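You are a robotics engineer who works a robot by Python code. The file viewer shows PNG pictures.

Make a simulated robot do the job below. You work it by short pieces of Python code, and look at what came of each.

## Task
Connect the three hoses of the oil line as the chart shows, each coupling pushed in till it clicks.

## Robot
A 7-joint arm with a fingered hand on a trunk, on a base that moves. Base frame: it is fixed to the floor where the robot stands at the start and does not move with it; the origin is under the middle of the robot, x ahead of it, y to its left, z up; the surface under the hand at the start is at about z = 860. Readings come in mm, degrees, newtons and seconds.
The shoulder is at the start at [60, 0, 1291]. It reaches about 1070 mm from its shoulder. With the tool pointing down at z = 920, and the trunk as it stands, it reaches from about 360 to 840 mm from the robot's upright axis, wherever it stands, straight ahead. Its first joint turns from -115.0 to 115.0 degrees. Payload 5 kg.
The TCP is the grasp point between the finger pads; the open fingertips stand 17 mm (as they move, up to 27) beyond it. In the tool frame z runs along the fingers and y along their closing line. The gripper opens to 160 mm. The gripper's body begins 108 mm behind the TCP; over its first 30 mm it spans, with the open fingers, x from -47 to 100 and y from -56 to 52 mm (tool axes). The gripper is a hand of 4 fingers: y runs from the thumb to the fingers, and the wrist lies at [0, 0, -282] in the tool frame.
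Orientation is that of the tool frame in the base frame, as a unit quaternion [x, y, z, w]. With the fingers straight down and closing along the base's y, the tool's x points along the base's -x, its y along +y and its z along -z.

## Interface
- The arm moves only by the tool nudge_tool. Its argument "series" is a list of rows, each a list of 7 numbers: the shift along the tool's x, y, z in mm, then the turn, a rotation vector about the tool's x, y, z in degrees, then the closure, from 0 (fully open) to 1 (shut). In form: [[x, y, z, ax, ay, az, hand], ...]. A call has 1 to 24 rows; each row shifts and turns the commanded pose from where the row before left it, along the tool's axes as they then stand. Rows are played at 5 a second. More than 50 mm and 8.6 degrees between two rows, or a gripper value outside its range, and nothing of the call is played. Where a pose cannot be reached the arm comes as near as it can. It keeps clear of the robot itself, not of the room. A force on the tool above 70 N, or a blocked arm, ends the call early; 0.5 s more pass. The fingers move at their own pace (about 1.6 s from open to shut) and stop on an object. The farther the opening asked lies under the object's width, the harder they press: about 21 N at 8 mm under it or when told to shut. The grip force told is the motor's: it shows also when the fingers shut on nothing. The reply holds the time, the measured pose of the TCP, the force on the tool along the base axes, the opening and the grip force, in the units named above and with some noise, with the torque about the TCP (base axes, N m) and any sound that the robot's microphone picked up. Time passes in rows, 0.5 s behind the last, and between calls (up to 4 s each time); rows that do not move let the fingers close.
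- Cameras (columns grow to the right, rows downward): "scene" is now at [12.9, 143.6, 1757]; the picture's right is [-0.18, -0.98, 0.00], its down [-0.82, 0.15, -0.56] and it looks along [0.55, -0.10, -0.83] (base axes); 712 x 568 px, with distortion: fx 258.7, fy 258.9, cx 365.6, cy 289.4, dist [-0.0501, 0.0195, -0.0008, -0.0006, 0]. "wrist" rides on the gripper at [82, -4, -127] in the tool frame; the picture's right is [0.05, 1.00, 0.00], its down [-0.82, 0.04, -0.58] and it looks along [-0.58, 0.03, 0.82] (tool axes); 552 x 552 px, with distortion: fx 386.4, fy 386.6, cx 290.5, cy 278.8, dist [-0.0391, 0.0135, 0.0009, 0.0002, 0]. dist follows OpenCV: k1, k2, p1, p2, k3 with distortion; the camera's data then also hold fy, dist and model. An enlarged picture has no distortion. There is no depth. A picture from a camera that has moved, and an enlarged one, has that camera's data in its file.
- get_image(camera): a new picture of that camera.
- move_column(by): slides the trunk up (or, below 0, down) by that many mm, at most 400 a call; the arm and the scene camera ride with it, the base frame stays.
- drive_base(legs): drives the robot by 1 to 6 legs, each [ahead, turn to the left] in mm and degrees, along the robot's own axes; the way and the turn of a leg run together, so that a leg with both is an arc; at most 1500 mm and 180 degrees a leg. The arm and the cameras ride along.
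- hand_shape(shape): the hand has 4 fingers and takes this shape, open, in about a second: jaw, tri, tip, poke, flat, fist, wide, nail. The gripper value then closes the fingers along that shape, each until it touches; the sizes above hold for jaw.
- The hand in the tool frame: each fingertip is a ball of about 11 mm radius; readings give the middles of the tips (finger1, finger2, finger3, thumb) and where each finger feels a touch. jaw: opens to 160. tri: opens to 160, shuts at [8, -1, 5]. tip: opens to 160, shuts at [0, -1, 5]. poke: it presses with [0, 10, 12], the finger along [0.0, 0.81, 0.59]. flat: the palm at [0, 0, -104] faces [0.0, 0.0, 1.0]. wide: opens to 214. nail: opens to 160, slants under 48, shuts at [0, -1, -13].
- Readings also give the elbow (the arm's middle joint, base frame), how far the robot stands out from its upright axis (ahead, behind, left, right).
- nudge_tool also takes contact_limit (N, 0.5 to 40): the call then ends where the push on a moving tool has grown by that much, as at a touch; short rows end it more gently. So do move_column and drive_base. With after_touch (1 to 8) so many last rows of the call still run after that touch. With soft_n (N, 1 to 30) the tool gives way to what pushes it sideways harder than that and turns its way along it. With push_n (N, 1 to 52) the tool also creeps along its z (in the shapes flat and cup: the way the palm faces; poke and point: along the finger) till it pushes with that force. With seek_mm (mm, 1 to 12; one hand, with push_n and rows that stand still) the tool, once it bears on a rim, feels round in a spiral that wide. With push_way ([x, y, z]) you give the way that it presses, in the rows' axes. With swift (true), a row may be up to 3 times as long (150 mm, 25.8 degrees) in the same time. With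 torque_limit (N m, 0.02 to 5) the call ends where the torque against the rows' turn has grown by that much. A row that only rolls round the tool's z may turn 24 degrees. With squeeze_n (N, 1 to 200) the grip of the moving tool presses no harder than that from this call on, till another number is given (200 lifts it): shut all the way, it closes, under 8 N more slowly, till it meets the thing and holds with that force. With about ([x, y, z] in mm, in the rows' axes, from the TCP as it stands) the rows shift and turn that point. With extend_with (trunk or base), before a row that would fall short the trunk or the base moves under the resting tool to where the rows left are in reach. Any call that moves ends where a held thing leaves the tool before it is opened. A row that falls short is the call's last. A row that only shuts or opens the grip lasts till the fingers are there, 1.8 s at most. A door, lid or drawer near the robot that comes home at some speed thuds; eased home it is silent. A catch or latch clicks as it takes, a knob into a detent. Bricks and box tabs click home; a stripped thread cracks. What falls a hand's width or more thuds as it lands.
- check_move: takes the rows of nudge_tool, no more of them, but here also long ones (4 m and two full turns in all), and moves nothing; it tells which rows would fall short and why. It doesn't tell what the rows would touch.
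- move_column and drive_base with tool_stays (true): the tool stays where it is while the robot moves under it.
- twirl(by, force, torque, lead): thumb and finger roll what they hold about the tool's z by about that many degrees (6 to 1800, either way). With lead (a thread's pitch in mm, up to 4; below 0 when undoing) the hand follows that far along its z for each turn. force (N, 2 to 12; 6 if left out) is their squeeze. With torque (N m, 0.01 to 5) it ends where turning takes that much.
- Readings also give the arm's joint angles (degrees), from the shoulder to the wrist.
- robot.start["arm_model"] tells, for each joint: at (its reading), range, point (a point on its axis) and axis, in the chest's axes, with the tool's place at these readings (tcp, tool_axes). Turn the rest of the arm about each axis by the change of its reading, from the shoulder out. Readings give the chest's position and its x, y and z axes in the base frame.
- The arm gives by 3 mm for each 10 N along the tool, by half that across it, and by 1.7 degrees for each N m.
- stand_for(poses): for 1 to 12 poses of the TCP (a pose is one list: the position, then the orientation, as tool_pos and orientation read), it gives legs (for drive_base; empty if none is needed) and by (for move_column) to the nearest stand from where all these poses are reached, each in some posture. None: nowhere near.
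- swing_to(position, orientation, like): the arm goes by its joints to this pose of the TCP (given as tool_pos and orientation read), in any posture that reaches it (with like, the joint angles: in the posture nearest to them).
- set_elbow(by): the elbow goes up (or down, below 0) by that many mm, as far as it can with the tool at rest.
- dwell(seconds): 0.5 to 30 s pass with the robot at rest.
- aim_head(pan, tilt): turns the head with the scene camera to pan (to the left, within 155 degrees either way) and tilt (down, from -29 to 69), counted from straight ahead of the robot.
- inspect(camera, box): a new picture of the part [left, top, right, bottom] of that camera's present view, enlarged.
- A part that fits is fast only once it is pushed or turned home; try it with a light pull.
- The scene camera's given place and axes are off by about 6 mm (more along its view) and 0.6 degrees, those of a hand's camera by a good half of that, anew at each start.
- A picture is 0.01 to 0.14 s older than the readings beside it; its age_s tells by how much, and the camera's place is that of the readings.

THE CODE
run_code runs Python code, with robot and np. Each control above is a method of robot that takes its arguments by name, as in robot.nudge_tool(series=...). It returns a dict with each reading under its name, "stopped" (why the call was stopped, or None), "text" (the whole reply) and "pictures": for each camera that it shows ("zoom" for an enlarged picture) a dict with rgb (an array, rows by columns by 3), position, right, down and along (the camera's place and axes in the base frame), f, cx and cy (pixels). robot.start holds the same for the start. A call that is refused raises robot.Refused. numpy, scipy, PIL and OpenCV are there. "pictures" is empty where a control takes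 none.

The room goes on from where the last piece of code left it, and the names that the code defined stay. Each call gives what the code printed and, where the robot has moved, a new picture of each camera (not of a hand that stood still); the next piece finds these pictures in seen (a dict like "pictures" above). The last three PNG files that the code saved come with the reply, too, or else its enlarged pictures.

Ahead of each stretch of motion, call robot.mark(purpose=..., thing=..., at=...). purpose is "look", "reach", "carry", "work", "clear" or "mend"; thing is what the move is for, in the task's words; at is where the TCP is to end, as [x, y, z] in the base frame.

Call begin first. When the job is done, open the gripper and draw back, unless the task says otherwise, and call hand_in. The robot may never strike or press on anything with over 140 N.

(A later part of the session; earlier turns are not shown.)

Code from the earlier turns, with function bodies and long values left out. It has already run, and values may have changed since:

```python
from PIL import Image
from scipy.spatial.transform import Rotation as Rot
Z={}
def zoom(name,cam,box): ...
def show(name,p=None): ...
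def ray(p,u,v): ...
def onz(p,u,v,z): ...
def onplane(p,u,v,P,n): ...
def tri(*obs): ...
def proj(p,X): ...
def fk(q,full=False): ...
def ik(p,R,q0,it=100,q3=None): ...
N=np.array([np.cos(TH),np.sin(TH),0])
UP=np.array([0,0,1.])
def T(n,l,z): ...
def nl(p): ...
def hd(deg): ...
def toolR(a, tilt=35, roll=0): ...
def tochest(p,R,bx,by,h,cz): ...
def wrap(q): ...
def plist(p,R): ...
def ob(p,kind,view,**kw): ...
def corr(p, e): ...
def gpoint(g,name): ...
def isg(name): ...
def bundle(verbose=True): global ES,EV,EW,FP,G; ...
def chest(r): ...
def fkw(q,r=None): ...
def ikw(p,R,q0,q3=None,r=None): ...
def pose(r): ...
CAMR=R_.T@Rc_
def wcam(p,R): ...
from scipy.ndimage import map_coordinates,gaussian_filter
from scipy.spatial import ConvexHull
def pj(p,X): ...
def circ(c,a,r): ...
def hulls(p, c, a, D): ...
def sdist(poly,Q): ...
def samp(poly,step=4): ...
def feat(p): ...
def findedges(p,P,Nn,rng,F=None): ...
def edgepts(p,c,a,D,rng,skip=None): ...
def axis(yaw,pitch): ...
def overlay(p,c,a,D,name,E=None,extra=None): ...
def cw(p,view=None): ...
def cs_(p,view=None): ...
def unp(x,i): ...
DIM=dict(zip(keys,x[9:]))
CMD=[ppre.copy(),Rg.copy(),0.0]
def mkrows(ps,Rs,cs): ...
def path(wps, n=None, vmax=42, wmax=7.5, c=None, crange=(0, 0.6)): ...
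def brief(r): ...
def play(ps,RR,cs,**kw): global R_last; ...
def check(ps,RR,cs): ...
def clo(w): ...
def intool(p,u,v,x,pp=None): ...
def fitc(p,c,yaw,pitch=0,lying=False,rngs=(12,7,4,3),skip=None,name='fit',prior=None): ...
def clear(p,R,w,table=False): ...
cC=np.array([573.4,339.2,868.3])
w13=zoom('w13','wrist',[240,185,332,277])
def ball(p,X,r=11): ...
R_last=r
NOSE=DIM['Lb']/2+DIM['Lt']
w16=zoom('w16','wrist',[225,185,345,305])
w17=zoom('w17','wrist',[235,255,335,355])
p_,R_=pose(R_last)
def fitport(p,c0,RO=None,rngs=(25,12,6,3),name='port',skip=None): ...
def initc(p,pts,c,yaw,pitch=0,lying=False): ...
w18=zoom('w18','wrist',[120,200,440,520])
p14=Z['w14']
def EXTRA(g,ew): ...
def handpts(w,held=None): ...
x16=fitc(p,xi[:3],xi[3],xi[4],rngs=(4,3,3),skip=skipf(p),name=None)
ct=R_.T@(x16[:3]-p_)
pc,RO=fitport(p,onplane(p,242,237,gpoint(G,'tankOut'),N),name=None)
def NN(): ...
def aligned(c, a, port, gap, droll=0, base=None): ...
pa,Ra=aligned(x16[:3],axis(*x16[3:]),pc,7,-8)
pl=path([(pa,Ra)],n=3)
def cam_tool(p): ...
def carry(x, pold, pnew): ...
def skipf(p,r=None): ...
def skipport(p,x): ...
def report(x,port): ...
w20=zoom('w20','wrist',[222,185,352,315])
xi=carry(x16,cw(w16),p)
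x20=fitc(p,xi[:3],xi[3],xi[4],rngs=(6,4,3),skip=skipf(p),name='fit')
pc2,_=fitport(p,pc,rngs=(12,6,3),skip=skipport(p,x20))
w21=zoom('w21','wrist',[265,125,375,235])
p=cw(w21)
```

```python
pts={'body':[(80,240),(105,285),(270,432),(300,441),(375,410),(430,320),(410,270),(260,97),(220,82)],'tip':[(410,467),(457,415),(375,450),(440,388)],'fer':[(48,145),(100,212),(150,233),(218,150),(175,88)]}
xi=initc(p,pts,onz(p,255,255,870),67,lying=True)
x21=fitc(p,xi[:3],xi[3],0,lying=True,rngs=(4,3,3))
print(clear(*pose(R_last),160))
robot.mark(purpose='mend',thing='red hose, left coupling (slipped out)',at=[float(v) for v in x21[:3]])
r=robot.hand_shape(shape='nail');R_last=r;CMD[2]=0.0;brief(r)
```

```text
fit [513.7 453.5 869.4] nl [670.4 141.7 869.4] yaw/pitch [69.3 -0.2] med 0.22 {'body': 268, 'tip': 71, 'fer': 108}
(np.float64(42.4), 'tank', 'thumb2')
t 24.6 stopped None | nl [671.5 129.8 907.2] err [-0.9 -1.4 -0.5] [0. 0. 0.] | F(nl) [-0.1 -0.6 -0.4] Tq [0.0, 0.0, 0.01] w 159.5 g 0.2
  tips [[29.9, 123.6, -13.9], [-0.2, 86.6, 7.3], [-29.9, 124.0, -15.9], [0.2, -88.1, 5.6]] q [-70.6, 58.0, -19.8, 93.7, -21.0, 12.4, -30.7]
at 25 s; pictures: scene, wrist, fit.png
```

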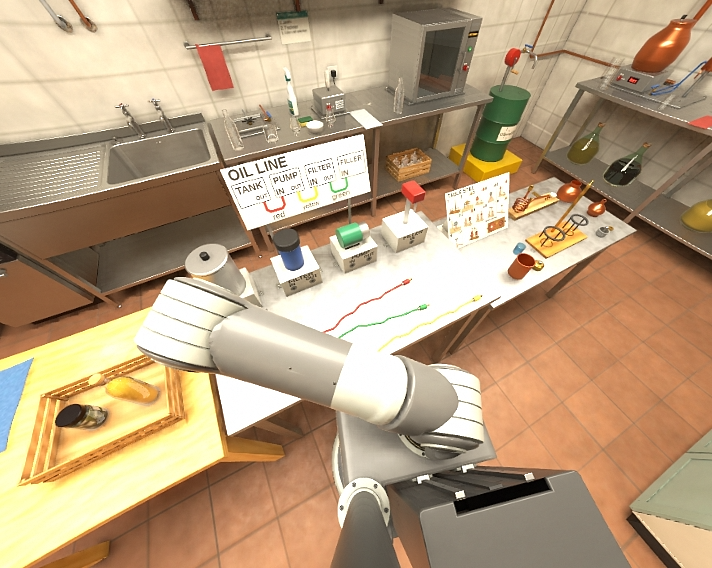

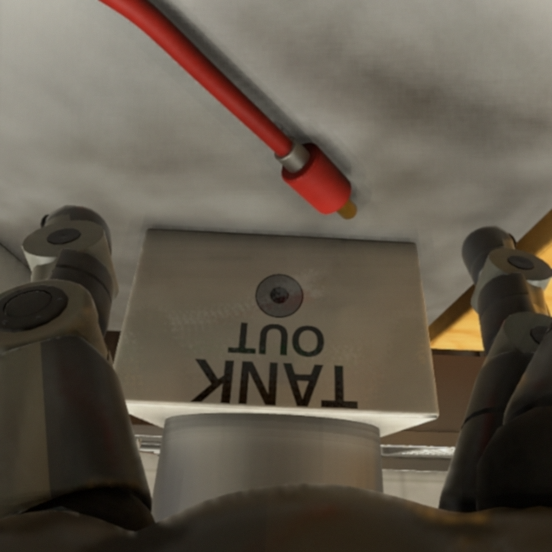

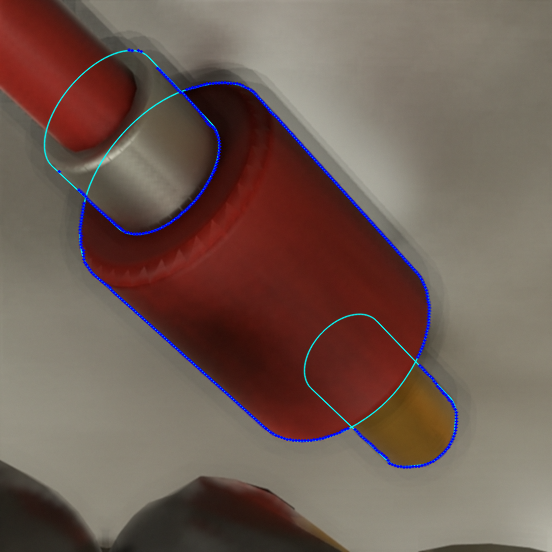

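```python
W6=seen['wrist'];w22=zoom('w22','wrist',[110,150,450,490]);w23=zoom('w23','wrist',[233,250,325,342])
cC=x21[:3].copy();aC=hd(x21[3]);Rg=toolR(aC,28,0)
pg=cC-aC*5+UP*4+Rg[:,2]*10+Rg[:,1]*1.0
pl=list(path([(CMD[0]-N*6,toolR(hd(36),28)),(pg+UP*30,Rg)],vmax=20,wmax=5))
pl[2]=np.full(len(pl[0]),clo(32))
for i,(p,R) in enumerate(zip(pl[0],pl[1])): print(nl(p),clear(p,R,max(40,160-80*0.2*i)))
r=play(*pl)
w24=zoom('w24','wrist',[150,170,430,450])
```

```text
[669.  131.2 907.7] (np.float64(41.2), 'tank', 'thumb2')
[666.4 131.2 907.7] (np.float64(35.6), 'tank', 'thumb2')
[666.4 131.7 907.1] (np.float64(30.0), 'tank', 'thumb2')
[666.5 132.7 905.9] (np.float64(25.8), 'tank', 'thumb2')
[666.8 134.3 904. ] (np.float64(23.0), 'tank', 'thumb2')
[667.3 136.3 901.6] (np.float64(20.9), 'tank', 'thumb1')
[668.1 138.8 898.7] (np.float64(18.6), 'tank', 'thumb1')
[669.  141.1 896. ] (np.float64(18.4), 'tank', 'thumb1')
[669.6 142.3 894.5] (np.float64(17.3), 'tank', 'thumb0')
t 27.0 stopped None | nl [668.8 141.3 894.4] err [-0.8 -1.  -0.1] [ 0.2 -0.1 -0.1] | F(nl) [-0.5  0.4 -0.3] Tq [0.01, -0.01, -0.04] w 32.4 g 1.0
  tips [[29.9, 123.6, -13.9], [-0.5, 25.0, -11.7], [-29.9, 124.0, -15.9], [0.0, -32.7, -12.2]] q [-44.2, 55.8, 4.7, 97.6, -45.0, -1.8, -54.8]
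  > joints allow a turn about the tool's z of: [360.0, -220.0]
at 27 s; pictures: scene, wrist, 065_zoom.png, 066_zoom.png, 068_zoom.png
```

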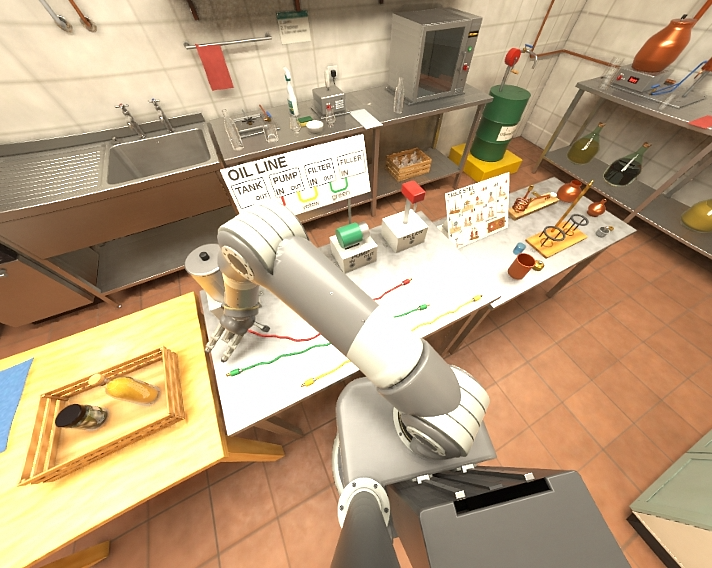

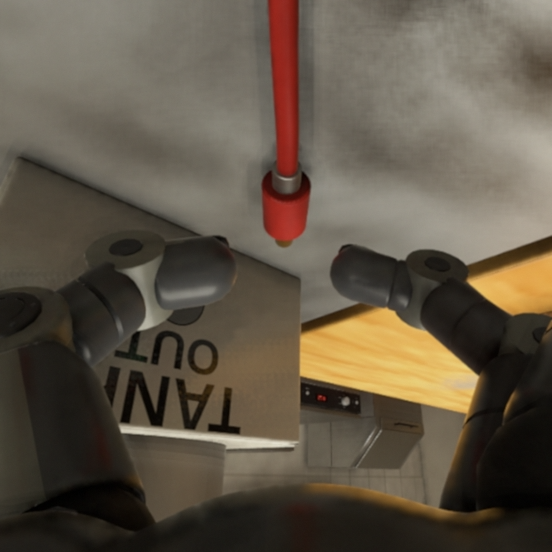

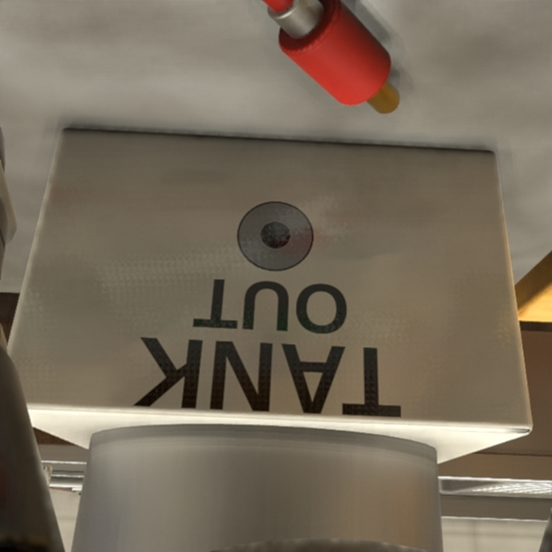

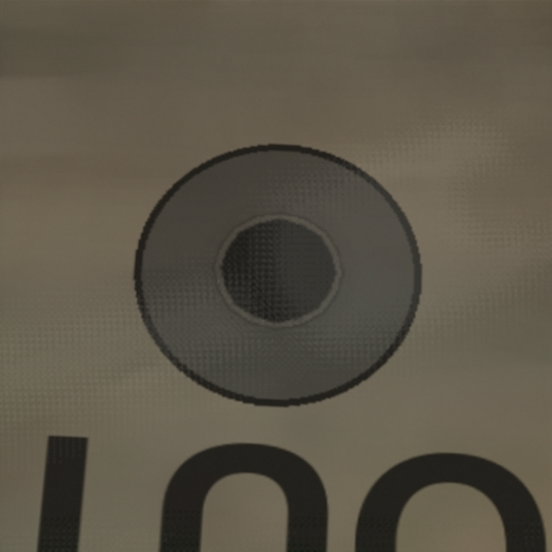

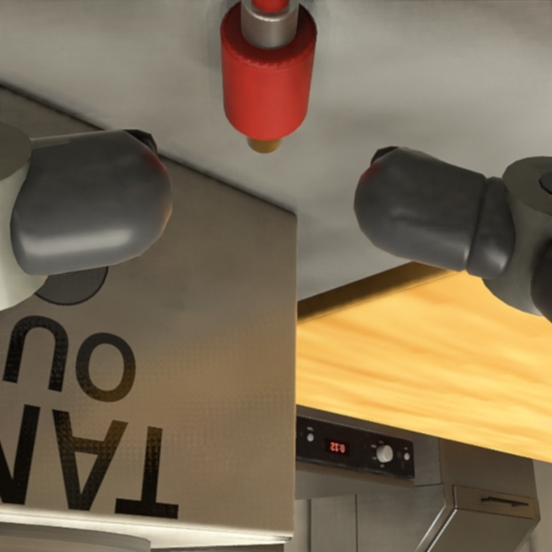

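```python
W7=seen['wrist'];p=cw(W7)
for nm,u,v,x_ in [('thK1',8,313,14),('thK2',125,247,13),('fK1',541,333,12),('fK2',436,265,11)]: print(nm,intool(p,u,v,x_))
w25=zoom('w25','wrist',[240,160,332,252]);p=cw(w25)
xl=fitc(p,x21[:3],x21[3],0,lying=True,rngs=(14,8,4,3))
p_,R_=pose(R_last);print(R_.T@(xl[:3]-p_))
zoom('n1','wrist',[160,222,252,314]);zoom('n2','wrist',[322,228,414,320])
Image.fromarray(np.hstack([Z['n1']['rgb'],Z['n2']['rgb']]).astype(np.float32).__mul__(1.8).clip(0,255).astype(np.uint8)).save('nails.png')
```

```text
thK1 [ 14.  -70.5 -54. ]
thK2 [ 13.  -53.3 -18.4]
fK1 [ 12.   68.6 -52.5]
fK2 [ 11.   50.5 -19. ]
fit [513.6 452.7 868.8] nl [669.9 141.1 868.8] yaw/pitch [69.4  0. ] med 0.32 {'body': 306, 'tip': 52, 'fer': 140}
[11.4 -0.8 22.9]
at 27 s; pictures: fit.png, nails.png
```

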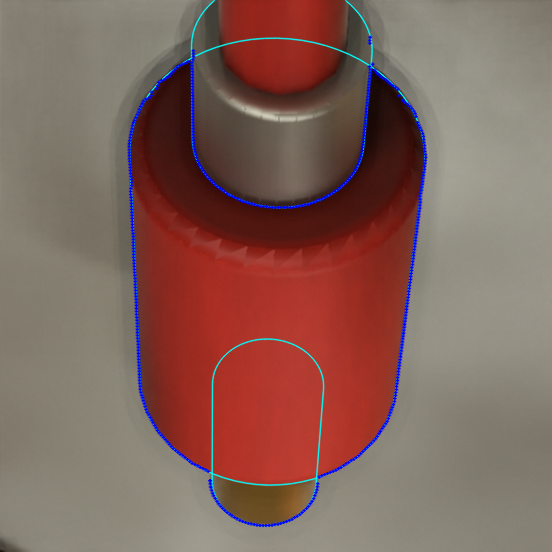

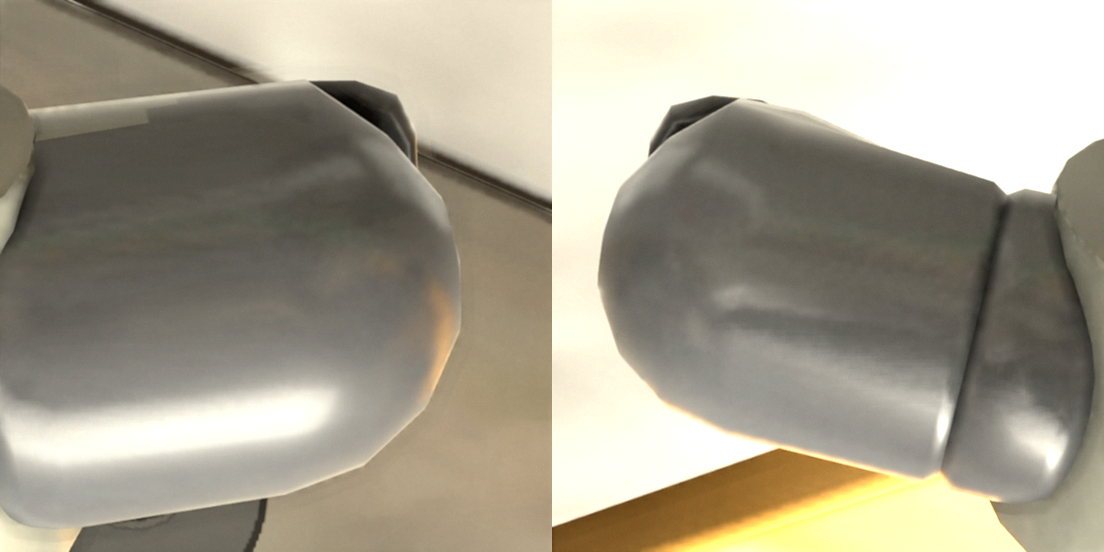

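```python
cC=xl[:3].copy();cC[2]=869.7;aC=hd(xl[3]);Rg=toolR(aC,28,3)
BN=np.array([-0.2,-2.5,-12.])
pg=cC-aC*5+UP*5-Rg@BN
p_,R_=pose(R_last);print(nl(pg),nl(CMD[0]),nl(p_))
ps=[pg+UP*14,pg+UP*8,pg+UP*4,pg+UP*2,pg,pg-UP*2,pg-UP*4]
r=play(np.array(ps),np.array([Rg]*len(ps)),[CMD[2]]*len(ps),contact_limit=4)
p_,R_=pose(r);tips=np.array(r['fingertips']);print('tip heights',((tips@R_.T+p_)[:,2]-860.3).round(1))
w26=zoom('w26','wrist',[170,190,410,350])
```

```text
[668.3 143.8 864.2] [669.6 142.3 894.5] [668.8 141.3 894.4]
t 29.6 stopped stopped in row 7: the force on the tool changed by as much as was asked; the commanded pose now lies on the row's line, as far along as the tool got | nl [667.2 141.8 863.4] err [-1.1 -2.   3.2] [ 0.3  0.4 -0.1] | F(nl) [ 0.4 -0.1  2.9] Tq [-0.02, 0.07, -0.03] w 31.9 g 0.1
  tips [[29.9, 123.6, -13.9], [-0.1, 25.8, -12.1], [-29.9, 124.0, -15.9], [0.6, -29.2, -13.6]] q [-39.3, 60.3, 9.3, 95.2, -46.6, -2.9, -55.6]
  > touch: [[34.7, 123.6, -5.9], -, -, [7.8, -29.0, -1.7]]
  > joints allow a turn about the tool's z of: [360.0, -220.0]
  > stopped in row 7: the force on the tool changed by as much as was asked; the commanded pose now lies on the row's line, as far along as the tool got
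tip heights [ 8.7 15.4 38.6 13. ]
at 30 s; pictures: scene, wrist, 074_zoom.png
```

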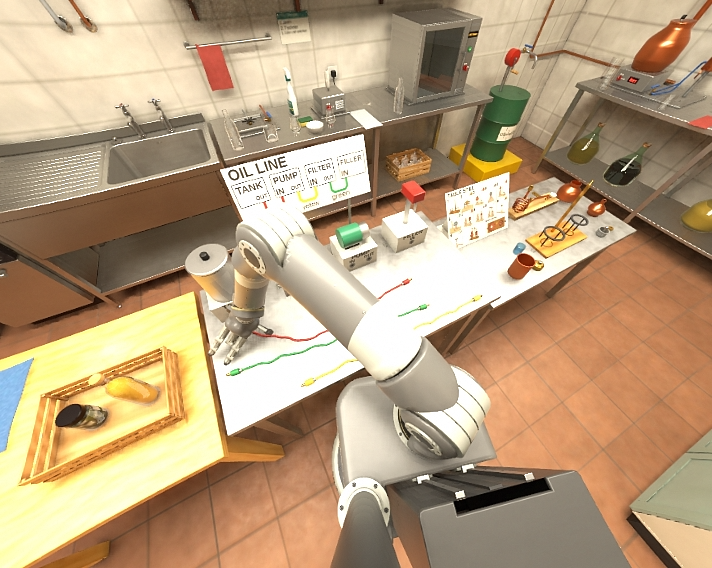

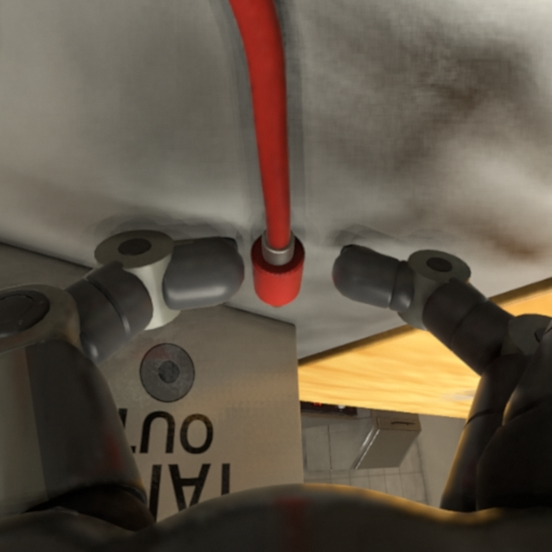

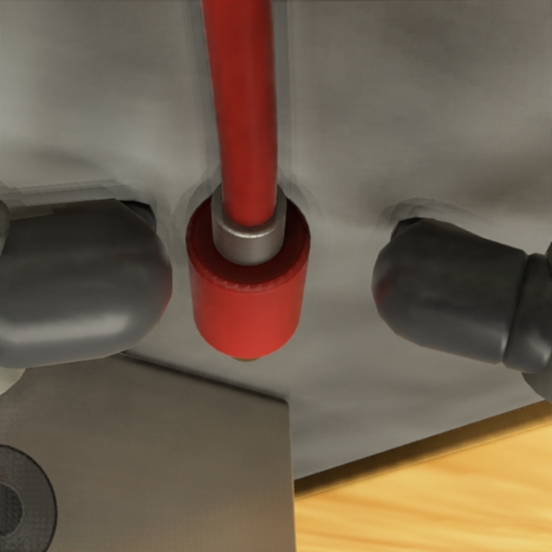

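```python
CMD[1]=Rg.copy();dn=[float(v) for v in Rg.T@(-UP)]
r=robot.nudge_tool(series=[[0,0,0,0,0,0,1.0],[0,0,0,0,0,0,1.0]],squeeze_n=8,push_n=4,push_way=dn);R_last=r;CMD[2]=1.0;brief(r)
CMD[0]=pose(r)[0]
w27=zoom('w27','wrist',[222,212,342,332]);p=cw(w27)
x27=fitc(p,xl[:3],xl[3],0,rngs=(25,14,8,4,3),skip=skipf(p));p_,R_=pose(r);tips=np.array(r['fingertips'])
def inhand(x,r=None):
    r=r or R_last;p0,R0=pose(r);tips=np.array(r['fingertips']);a=axis(*x[3:]);d=x[:3]-(p0+R0@(tips[1]+tips[3])/2)
    y=R0[:,1]-a*(R0[:,1]@a);y/=np.linalg.norm(y);u=np.cross(a,y)
    print('in tool',R0.T@(x[:3]-p0),'axis',np.round(R0.T@a,3).tolist(),'| sleeve middle ahead of tips',round(d@a,1),'below tips',round(-d@u,1))
inhand(x27);show('w27')
```

```text
t 31.6 stopped None | nl [664.9 145.6 865.1] err [-2.4  3.7  1.7] [0.6 1.5 0.2] | F(nl) [-3.2  1.5  7.2] Tq [0.11, 0.85, 0.01] w 13.5 g 7.9
  tips [[29.7, 116.3, -8.4], [-0.9, 16.1, -12.6], [-30.0, 104.9, -1.5], [0.5, -21.6, -14.2]] q [-36.7, 60.5, 12.3, 95.2, -48.0, -1.8, -56.4]
  > mean force: [-2.83, -0.07, 6.42]
  > touch: [[33.4, 116.3, -0.4], [1.3, 8.3, -11.1], -, [0.7, -11.0, -13.6]]
  > joints allow a turn about the tool's z of: [360.0, -220.0]
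fit [510.2 448.9 870.8] nl [665.1 139.4 870.8] yaw/pitch [73.9  2.3] med 1.01 {'body': 34, 'tip': 15, 'fer': 22}
in tool [ 0.5 -4.4 -7.1] axis [-0.896, 0.08, 0.438] | sleeve middle ahead of tips 2.0 below tips 5.9
at 32 s; pictures: scene, wrist, fit.png, w27.png
```

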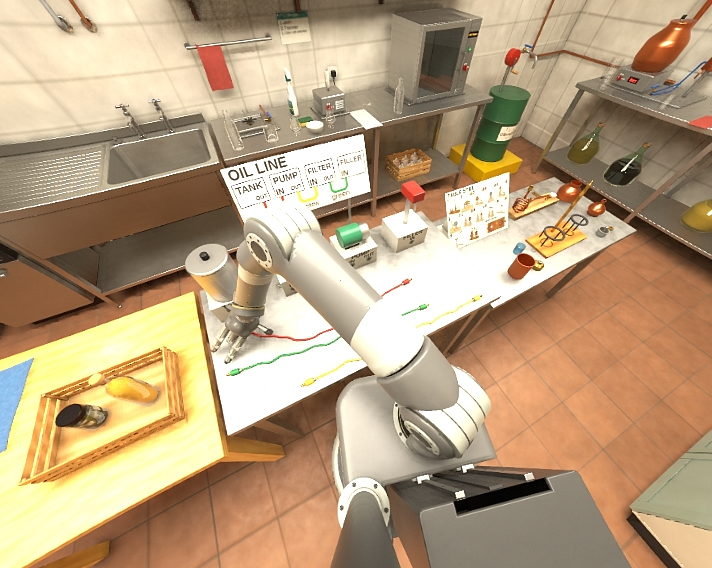

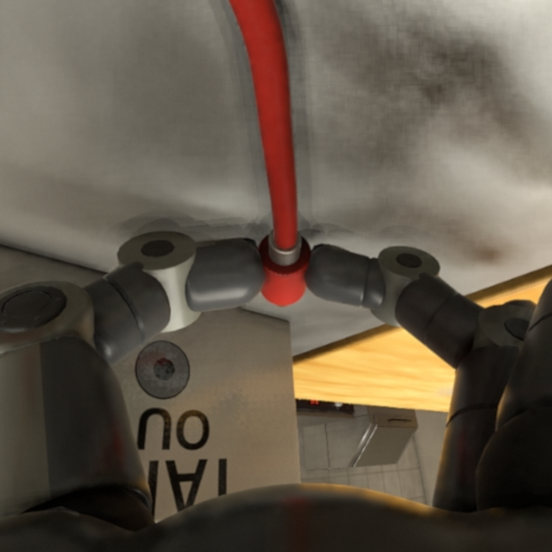

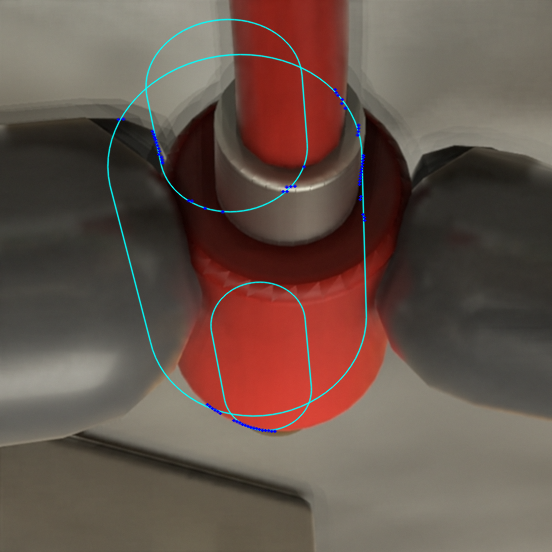

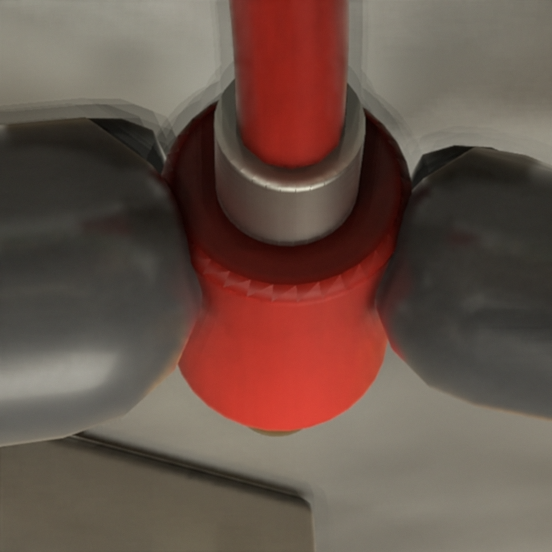

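```python
def score(p,x,skip):
    H=hulls(p,x[:3],axis(x[3],x[4]),DIM);F=feat(p);tot=0;n=0
    for k in ['body','tip','fer']:
        P,Nn=samp(H[k],6);m=np.ones(len(P),bool)
        if k=='body': m&=(sdist(H['fer'],P)>3)&(sdist(H['hose'],P)>3)
        if k=='tip': m&=sdist(H['body'],P)>3
        if k=='fer': m&=sdist(H['hose'],P)>2
        if skip is not None: m&=~skip(P,k)
        P,Nn=P[m],Nn[m]
        if not len(P): continue
        A=P+Nn*4;B=P-Nn*4
        g=np.sqrt(sum((map_coordinates(F[:,:,j],[A[:,1],A[:,0]],order=1,mode='nearest')-map_coordinates(F[:,:,j],[B[:,1],B[:,0]],order=1,mode='nearest'))**2 for j in range(4)))
        tot+=np.minimum(g,60).sum();n+=len(P)
    return tot/(n+30)
def autofit(p,x0,skip=None,lying=False,span=(4,4,2.5,4,3),name='fit',n=500):
    rg=np.random.default_rng(0);x0=np.array(x0,float);sp=np.array(span,float)
    if lying: sp[4]=0
    mu=x0.copy();best=[]
    for it in range(5):
        X=(mu if it==0 else np.array([best[i][1] for i in rg.integers(0,len(best),n//2)]))+rg.normal(size=(n if it==0 else n//2,5))*sp*0.5**it
        best=sorted(best+[(score(p,x,skip),x) for x in X],key=lambda t:-t[0])[:12]
    x=best[0][1]
    return fitc(p,x[:3],x[3],x[4],lying=lying,rngs=(6,4,3,3),skip=skip,name=name)
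import time;t0=time.time()
x27=autofit(p,np.r_[xl[:2]+[-3,0],869.7,xl[3],0],skipf(p));inhand(x27);print(time.time()-t0)
```

```text
fit [508.6 453.2 871.2] nl [665.8 144.  871.2] yaw/pitch [69.7 -0.5] med 0.19 {'body': 106, 'tip': 3, 'fer': 128}
in tool [-2.7 -1.3 -5.6] axis [-0.879, 0.001, 0.477] | sleeve middle ahead of tips 5.9 below tips 5.7
14.545407772064209
at 32 s; pictures: fit.png
```

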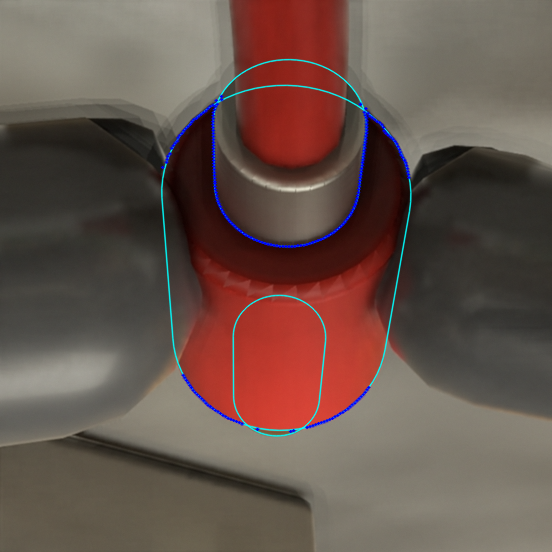

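```python
def handpts(w,held=None):
    held=(w<22) if held is None else held
    h=w/2;k=(w-32)/2
    if w<48: ch=[[(0,-42,-102),(0,-70.5-0.55*k,-54),(0,-53.3-0.9*k,-18.4),(0,-14-h,-13)],[(0,38,-106),(0,68.6+0.55*k,-52.5),(0,50.5+0.9*k,-19),(0,10+h,-12.3)]]
    else: ch=[[(0,-42,-102),(0,-69-0.3*k,-45.5),(0,-47-0.75*k,-11.6),(0,-13-h,4)],[(0,38,-106),(0,58.5+0.2*k,-47.6),(0,45.7+0.65*k,-8.7),(0,11+h,5.5)]]
    for x_ in (30,-30): ch.append([(x_,38,-106),(x_,71.3,-54),(x_,89.3,-16.3),(x_,94.6,5)] if held else [(x_,38,-106),(x_,82,-62),(x_,110,-34),(x_,124,-15)])
    P=[];nm=[]
    for c,n_ in zip(ch,['thumb','f2','f1','f3']):
        c=np.array(c,float)
        for i in range(3):
            for t in np.linspace(0,1,10): P.append(np.r_[c[i]+(c[i+1]-c[i])*t,13 if n_=='thumb' else (12 if i==0 else 11)]);nm.append(n_+str(i))
    for x_ in (-35,0,35):
        for y_ in (-42,0,40):
            for z_ in (-116,-155): P.append([x_,y_,z_,14]);nm.append('palm')
    P.append([82,-4,-127,26]);nm.append('cam');P.append([0,0,-220,50]);nm.append('wrist');P.append([0,0,-282,55]);nm.append('wrist')
    return np.array(P),nm
def clear(p,R,w,table=False):
    HP,nm=handpts(w);X=HP[:,:3]@R.T+p;n_=hd(G['th']);Q=np.c_[X@n_,X@np.cross(UP,n_),X[:,2]];best=(1e9,)
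    for u in ['tank','filt','pump','filler']:
        c=np.array([G['n_'+u]+G['d']/2,G['l_'+u],G['zt']+G['h']/2]);q=np.abs(Q-c)-[G['d']/2,G['w']/2,G['h']/2]
        d=np.linalg.norm(np.maximum(q,0),axis=1)+np.minimum(q.max(1),0)-HP[:,3]
        if u=='pump': q=np.c_[np.hypot(Q[:,0]-c[0],Q[:,2]-1005)-44,np.abs(Q[:,1]-c[1])-65]
        else:
            rad,top={'tank':(66,1165),'filt':(46,1112),'filler':(45,1150)}[u]
            q=np.c_[np.linalg.norm(Q[:,:2]-c[:2],axis=1)-rad,Q[:,2]-top]
        d=np.minimum(d,np.linalg.norm(np.maximum(q,0),axis=1)+np.minimum(q.max(1),0)-HP[:,3])
        i=d.argmin()
        if d[i]<best[0]: best=(round(float(d[i]),1),u,nm[i])
    if table:
        d=Q[:,2]-G['zt']-HP[:,3];return best,(round(float(d.min()),1),nm[d.argmin()])
    return best
ct=R_.T@(x27[:3]-p_)
for yaw,pit,roll in [(0,0,0),(0,0,-2),(3,0,0),(5,0,0),(3,2,1),(0,0,40),(0,0,45),(0,0,50)]:
    a=axis(G['th']+yaw,pit);Ri=toolR(a,28,roll);pi_=gpoint(G,'tankOut')-a*14.5-Ri@ct
    print(yaw,pit,roll,clear(pi_,Ri,14,True),[ (k,clear(gpoint(G,k)-a*14.5-Ri@ct,Ri,14)) for k in ['pumpIn','pumpOut','filtOut','fillerIn']])
```

```text
0 0 0 ((-5.8, 'tank', 'f31'), (2.6, 'f12')) [('pumpIn', (7.3, 'pump', 'thumb2')), ('pumpOut', (-25.6, 'pump', 'f32')), ('filtOut', (-25.6, 'filt', 'f32')), ('fillerIn', (-5.8, 'filler', 'f31'))]
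0 0 -2 ((-4.8, 'tank', 'f31'), (-0.8, 'f12')) [('pumpIn', (7.3, 'pump', 'thumb2')), ('pumpOut', (-25.6, 'pump', 'f32')), ('filtOut', (-25.6, 'filt', 'f32')), ('fillerIn', (-4.8, 'filler', 'f31'))]
3 0 0 ((-2.8, 'tank', 'f31'), (2.6, 'f12')) [('pumpIn', (6.3, 'pump', 'thumb2')), ('pumpOut', (-20.6, 'pump', 'f32')), ('filtOut', (-20.6, 'filt', 'f32')), ('fillerIn', (-2.8, 'filler', 'f31'))]
5 0 0 ((-0.7, 'tank', 'f31'), (2.6, 'f12')) [('pumpIn', (5.5, 'pump', 'thumb2')), ('pumpOut', (-17.2, 'pump', 'f32')), ('filtOut', (-17.2, 'filt', 'f32')), ('fillerIn', (-0.7, 'filler', 'f31'))]
3 2 1 ((-2.3, 'tank', 'f31'), (2.9, 'f12')) [('pumpIn', (6.4, 'pump', 'thumb2')), ('pumpOut', (-20.4, 'pump', 'f32')), ('filtOut', (-20.4, 'filt', 'f32')), ('fillerIn', (-2.3, 'filler', 'f31'))]
0 0 40 ((-5.6, 'tank', 'f32'), (4.7, 'thumb1')) [('pumpIn', (7.3, 'pump', 'thumb2')), ('pumpOut', (-5.6, 'pump', 'f32')), ('filtOut', (-5.6, 'filt', 'f32')), ('fillerIn', (-5.6, 'filler', 'f32'))]
0 0 45 ((0.4, 'tank', 'f32'), (1.3, 'thumb1')) [('pumpIn', (7.3, 'pump', 'thumb2')), ('pumpOut', (0.4, 'pump', 'f32')), ('filtOut', (0.4, 'filt', 'f32')), ('fillerIn', (0.4, 'filler', 'f32'))]
0 0 50 ((-0.9, 'tank', 'f31'), (-1.9, 'thumb1')) [('pumpIn', (7.3, 'pump', 'thumb2')), ('pumpOut', (5.8, 'pump', 'f32')), ('filtOut', (0.8, 'filt', 'f32')), ('fillerIn', (5.8, 'filler', 'f32'))]
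at 32 s; pictures: none, as the robot has not moved
```

```python
a=axis(G['th']+2,0);Ri=toolR(a,28,0.5);ppi=pc-a*(NOSE+14)-Ri@ct+UP*2
pl=path([(CMD[0]+UP*16,toolR(hd(67),28,3)),(ppi,Ri)],vmax=12,wmax=6.5)
print([clear(p,R,14) for p,R in zip(pl[0],pl[1])])
robot.mark(purpose='carry',thing='red hose coupling to TANK OUT',at=[float(v) for v in ppi])
r=play(*pl)
w28=zoom('w28','wrist',[212,215,352,355]);p=cw(w28)
x28=autofit(p,carry(x27,cw(w27),p),skipf(p),span=(1.5,1.5,1.5,2,2),n=200);inhand(x28)
pc2,_=fitport(p,pc,rngs=(16,8,3),skip=skipport(p,x28));report(x28,pc2);show('w28')
```

```text
[(27.9, 'tank', 'thumb0'), (30.8, 'tank', 'thumb1'), (34.6, 'tank', 'thumb1'), (37.1, 'tank', 'thumb1'), (38.4, 'tank', 'thumb1'), (35.5, 'tank', 'f32'), (21.0, 'tank', 'f32'), (13.5, 'tank', 'f32')]
t 33.6 stopped None | nl [687.8 126.2 891.3] err [ 2.2 -1.6 -3.1] [0.2 0.3 0. ] | F(nl) [-0.3 -0.5  0.1] Tq [0.02, 0.01, 0.03] w 13.4 g 3.5
  tips [[30.4, 109.4, -2.6], [-0.9, 16.1, -12.6], [-30.1, 95.9, 2.3], [-0.6, -22.7, -13.7]] q [-66.6, 59.8, -17.5, 92.2, -21.5, 8.9, -31.9]
  > touch: [-, [1.4, 6.9, -9.6], -, [1.7, -10.8, -12.3]]
  > joints allow a turn about the tool's z of: [290.0, -180.0]
fit [539.9 446.7 897.5] nl [689.9 122.9 897.5] yaw/pitch [33.4  1. ] med 0.33 {'body': 85, 'tip': 17, 'fer': 110}
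in tool [-4.7 -3.2 -4.6] axis [-0.891, 0.035, 0.453] | sleeve middle ahead of tips 7.4 below tips 5.8
port [571.6 469.8 900.5] nl [728.8 127.4 900.5] shift [-0.  -0.4  1.9] R 12.7 med 0.22 117
nose rel port (ahead,left,up) [-9.51, -2.47, -2.47] yaw err 4.05 pitch 0.98
at 34 s; pictures: scene, wrist, fit.png, port.png, w28.png
```

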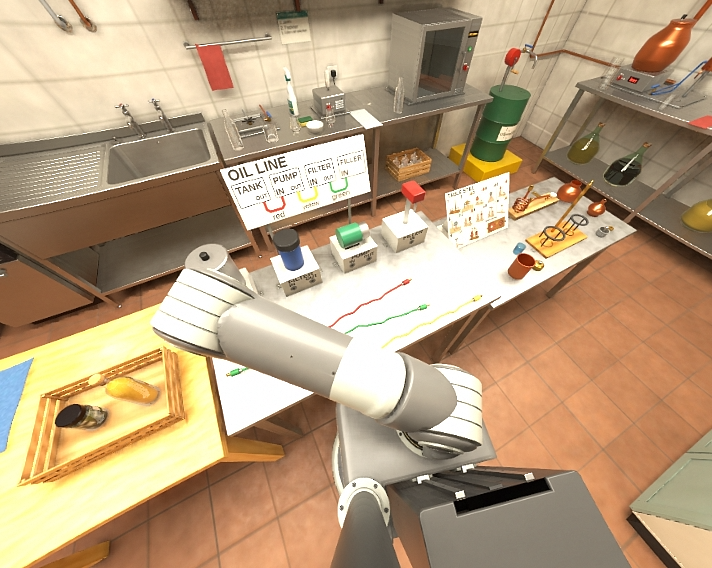

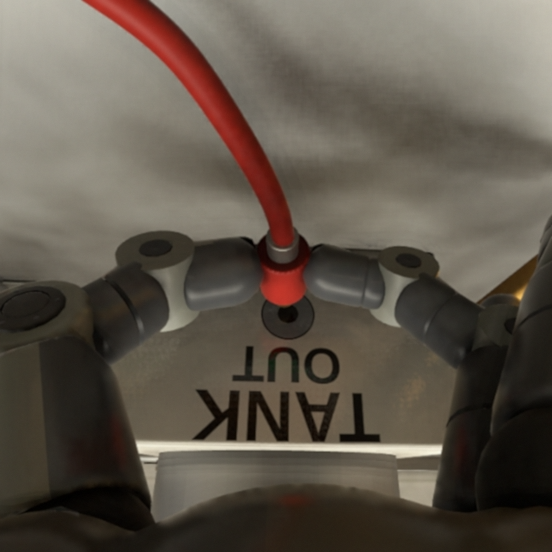

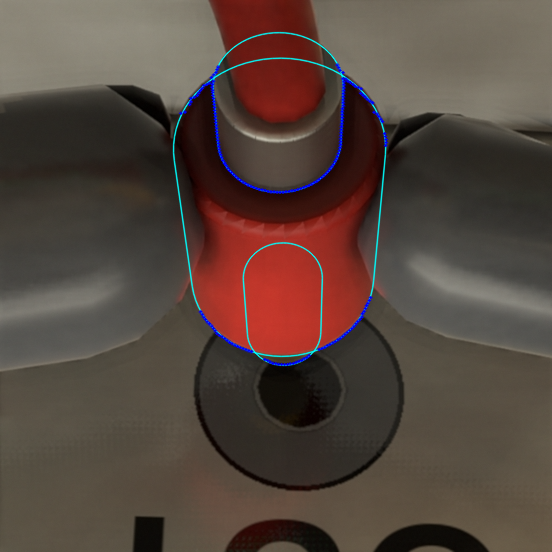

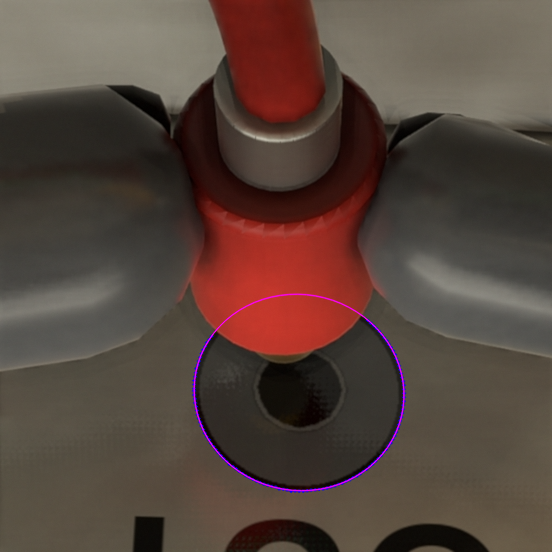

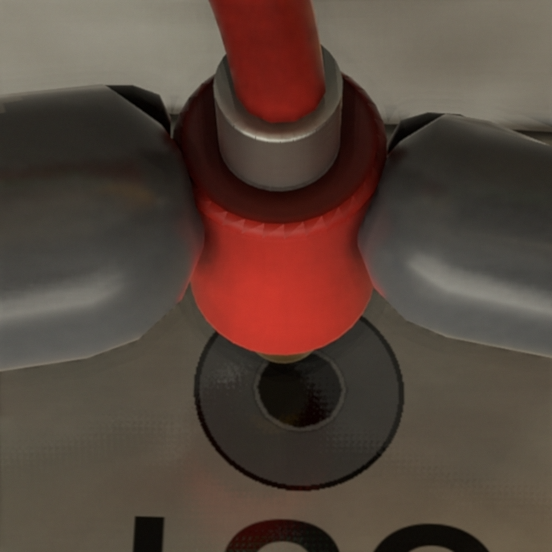

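```python
n_=NN();l_=np.cross(UP,n_)
p0=CMD[0]+l_*2.8+UP*2.4
ps=[p0+n_*d for d in (3,6,10,14,18,21)]
robot.mark(purpose='work',thing='red hose coupling into TANK OUT',at=[float(v) for v in p0+n_*25])
r=play(np.array(ps),np.array([CMD[1]]*len(ps)),[1.0]*len(ps),contact_limit=2.5)
w29=zoom('w29','wrist',[212,215,352,355]);p=cw(w29)
x29=autofit(p,carry(x28,cw(w28),p),skipf(p),span=(1.5,1.5,1.5,2,2),n=200);inhand(x29)
pc3,_=fitport(p,pc2,rngs=(16,8,3),skip=skipport(p,x29));report(x29,pc3);report(x29,pc2);show('w29')
```

```text
t 35.4 stopped stopped in row 6: the force on the tool changed by as much as was asked; the commanded pose now lies on the row's line, as far along as the tool got | nl [700.7 126.9 894.6] err [-5.9 -3.6 -2.2] [0.1 0.3 0. ] | F(nl) [-0.5  0.4 -0.8] Tq [-0.02, 0.01, 0.05] w 12.3 g 4.8
  tips [[29.7, 111.6, -2.5], [0.3, 15.4, -12.6], [-29.9, 103.4, -0.4], [0.7, -20.5, -14.1]] q [-64.8, 60.2, -16.1, 89.6, -22.4, 10.9, -33.5]
  > touch: [-, [-5.7, 8.2, -2.1], -, [2.7, -11.2, -6.0]]
  > joints allow a turn about the tool's z of: [290.0, -170.0]
  > stopped in row 6: the force on the tool changed by as much as was asked; the commanded pose now lies on the row's line, as far along as the tool got
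fit [549.2 454.9 897.2] nl [702.  125.5 897.2] yaw/pitch [33.1  6.6] med 0.54 {'body': 79, 'tip': 34, 'fer': 71}
in tool [-2.3 -1.4 -1.8] axis [-0.931, 0.031, 0.363] | sleeve middle ahead of tips 6.9 below tips 9.8
port [571.6 469.8 899.8] nl [728.8 127.4 899.8] shift [ 0.   0.  -0.7] R 12.69 med 0.15 75
nose rel port (ahead,left,up) [2.43, -0.01, 0.77] yaw err 3.7 pitch 6.56
nose rel port (ahead,left,up) [2.43, -0.01, 0.09] yaw err 3.7 pitch 6.56
at 35 s; pictures: scene, wrist, fit.png, port.png, w29.png
```

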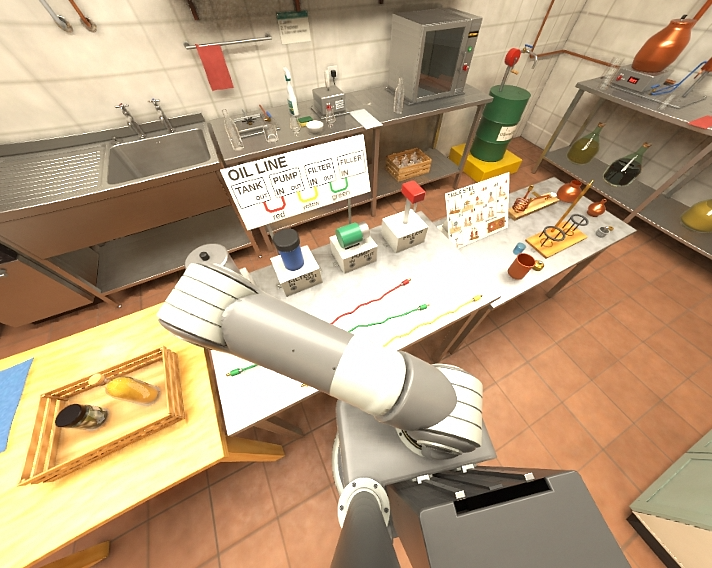

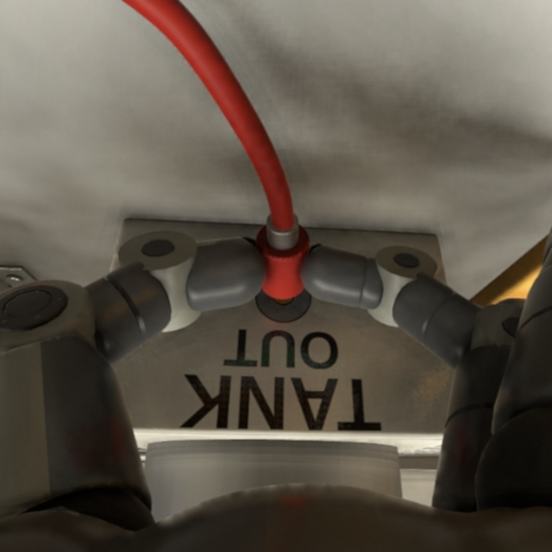

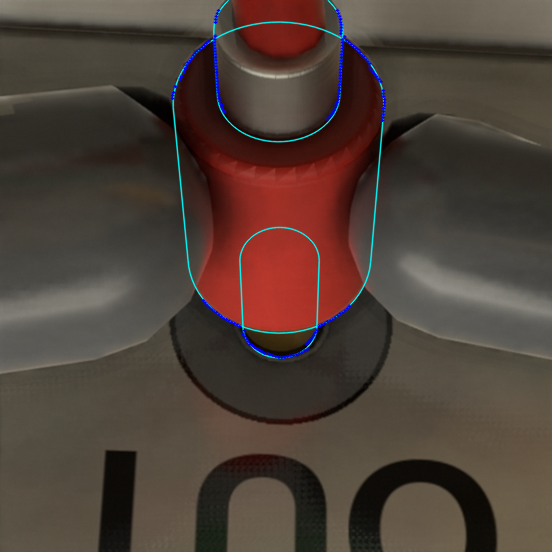

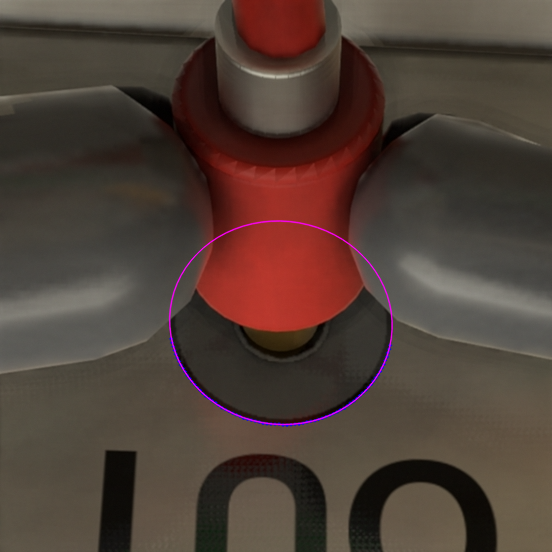

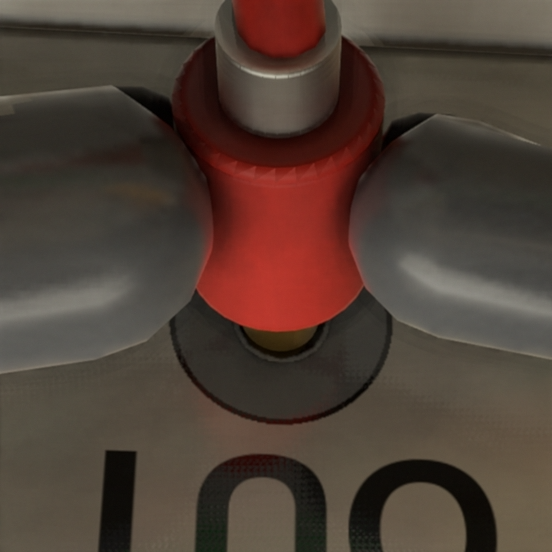

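```python
R0=toolR(axis(G['th']+2,0),28,0.5);CMD[1]=R0
p0=CMD[0].copy()
ps=[p0+UP*1.5+n_*0.5,p0+UP*3+l_*1.0+n_*1.5]+[p0+UP*3+l_*1.2+n_*d for d in (3,4.5,6,7.5,9)]
r=play(np.array(ps),np.array([R0]*len(ps)),[1.0]*len(ps),contact_limit=6)
w30=zoom('w30','wrist',[212,205,352,345]);p=cw(w30)
x30=autofit(p,carry(x29,cw(w29),p),skipf(p),span=(2,2,2,3,4),n=300);inhand(x30)
report(x30,pc3);show('w30')
```

```text
t 37.3 stopped None | nl [708.7 129.4 897.5] err [-1.   1.3 -0.1] [ 0.   0.1 -0. ] | F(nl) [-2.3 -1.8 -0.2] Tq [0.01, 0.0, -0.03] w 10.1 g 8.3
  tips [[30.5, 103.6, 1.2], [0.0, 14.0, -11.9], [-29.7, 95.6, 4.3], [0.3, -20.2, -12.6]] q [-63.7, 60.4, -15.3, 88.0, -22.9, 12.4, -34.6]
  > touch: [-, [1.3, 6.4, -3.3], -, [0.2, -12.2, -2.8]]
  > joints allow a turn about the tool's z of: [290.0, -170.0]
fit [548.8 457.1 896.2] nl [702.8 127.6 896.2] yaw/pitch [31.2  7.9] med 0.35 {'body': 86, 'tip': 40, 'fer': 82}
in tool [ 5.9 -1.6 -1.7] axis [-0.94, -0.001, 0.342] | sleeve middle ahead of tips -1.8 below tips 11.9
nose rel port (ahead,left,up) [3.16, 1.1, 0.45] yaw err 1.83 pitch 7.94
at 37 s; pictures: scene, wrist, fit.png, w30.png
```

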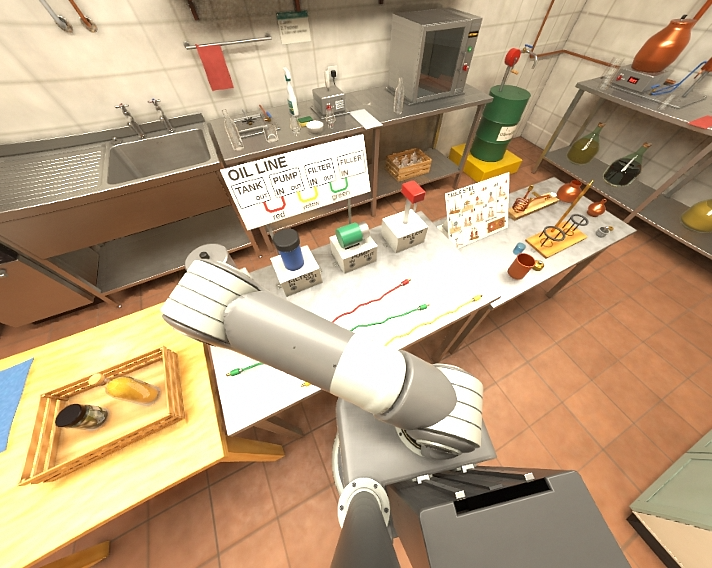

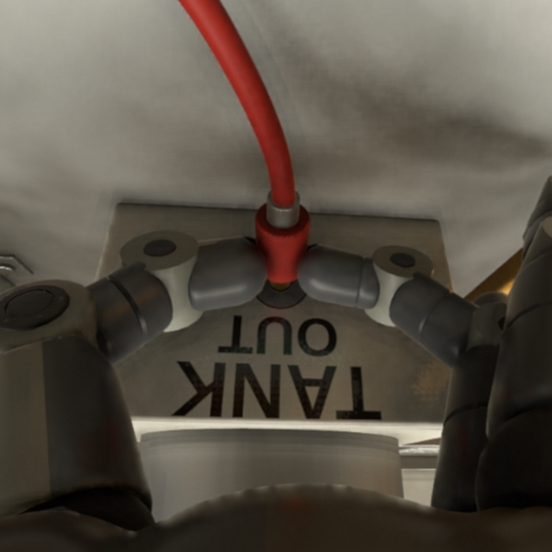

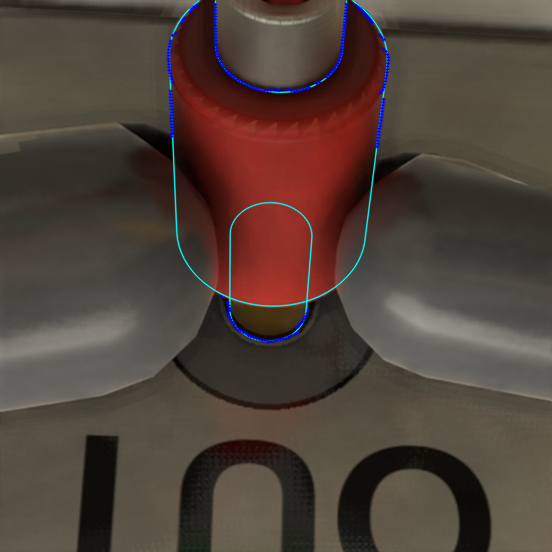

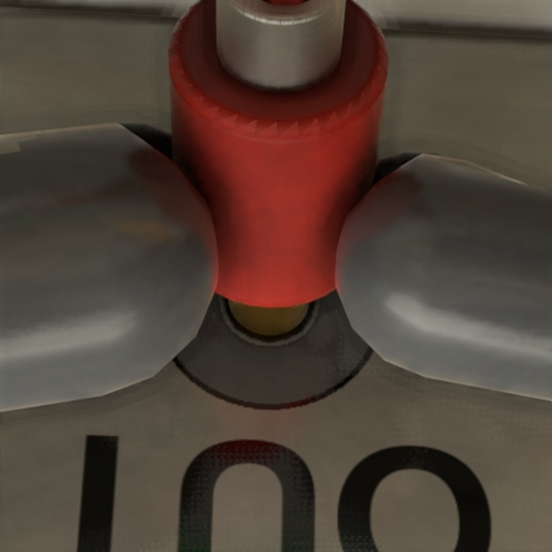

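```python
p_,R_=pose(R_last);ct=R_.T@(x30[:3]-p_);at=R_.T@axis(*x30[3:])
Rs=toolR(hd(52),14,7);cs=T(672,136,871.5);psd=cs-Rs@ct
print('axis then',Rs@at,clear(psd,Rs,12,True))
pl=path([(CMD[0]-n_*12-UP*1,CMD[1]),(psd+UP*8+n_*3,toolR(hd(49),16,6)),(psd,Rs)],vmax=9,wmax=5)
print([clear(p,R,12,True) for p,R in zip(pl[0],pl[1])]);check(*pl)
robot.mark(purpose='mend',thing='red hose, left coupling (new grip)',at=[float(v) for v in psd])
r=play(*pl)
```

```text
axis then [ 0.6  0.8 -0.1] ((21.3, 'tank', 'palm'), (-0.0, 'f12'))
[((3.3, 'tank', 'f31'), (8.7, 'f12')), ((8.4, 'tank', 'f32'), (8.2, 'f12')), ((17.8, 'tank', 'f32'), (8.8, 'f12')), ((26.5, 'tank', 'thumb1'), (8.4, 'f12')), ((25.9, 'tank', 'thumb1'), (7.4, 'f12')), ((25.3, 'tank', 'thumb1'), (5.8, 'f12')), ((23.2, 'tank', 'palm'), (2.6, 'f12')), ((21.3, 'tank', 'palm'), (-0.0, 'f12'))]
every row is in reach
fingertips at the last pose, as now bent (base frame): [[420.0, 497.0, 876.0], [508.0, 461.0, 884.0], [464.0, 537.0, 886.0], [535.0, 440.0, 881.0]]
t 39.4 stopped None | nl [675.5 141.3 871.7] err [-1.5  1.4  0.2] [ 0.1 -0.1  0.1] | F(nl) [-0.1 -0.   2.5] Tq [0.02, -0.02, 0.02] w 9.9 g 4.4
  tips [[29.3, 103.3, 0.8], [0.0, 14.0, -11.9], [-29.7, 95.6, 4.3], [0.3, -20.2, -12.6]] q [-35.2, 63.4, 17.7, 82.8, -31.9, 25.7, -71.5]
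  > touch: [-, [-1.9, 6.6, -1.9], -, [-0.9, -11.0, -0.6]]
  > joints allow a turn about the tool's z of: [320.0, -120.0]
at 39 s; pictures: scene, wrist
```

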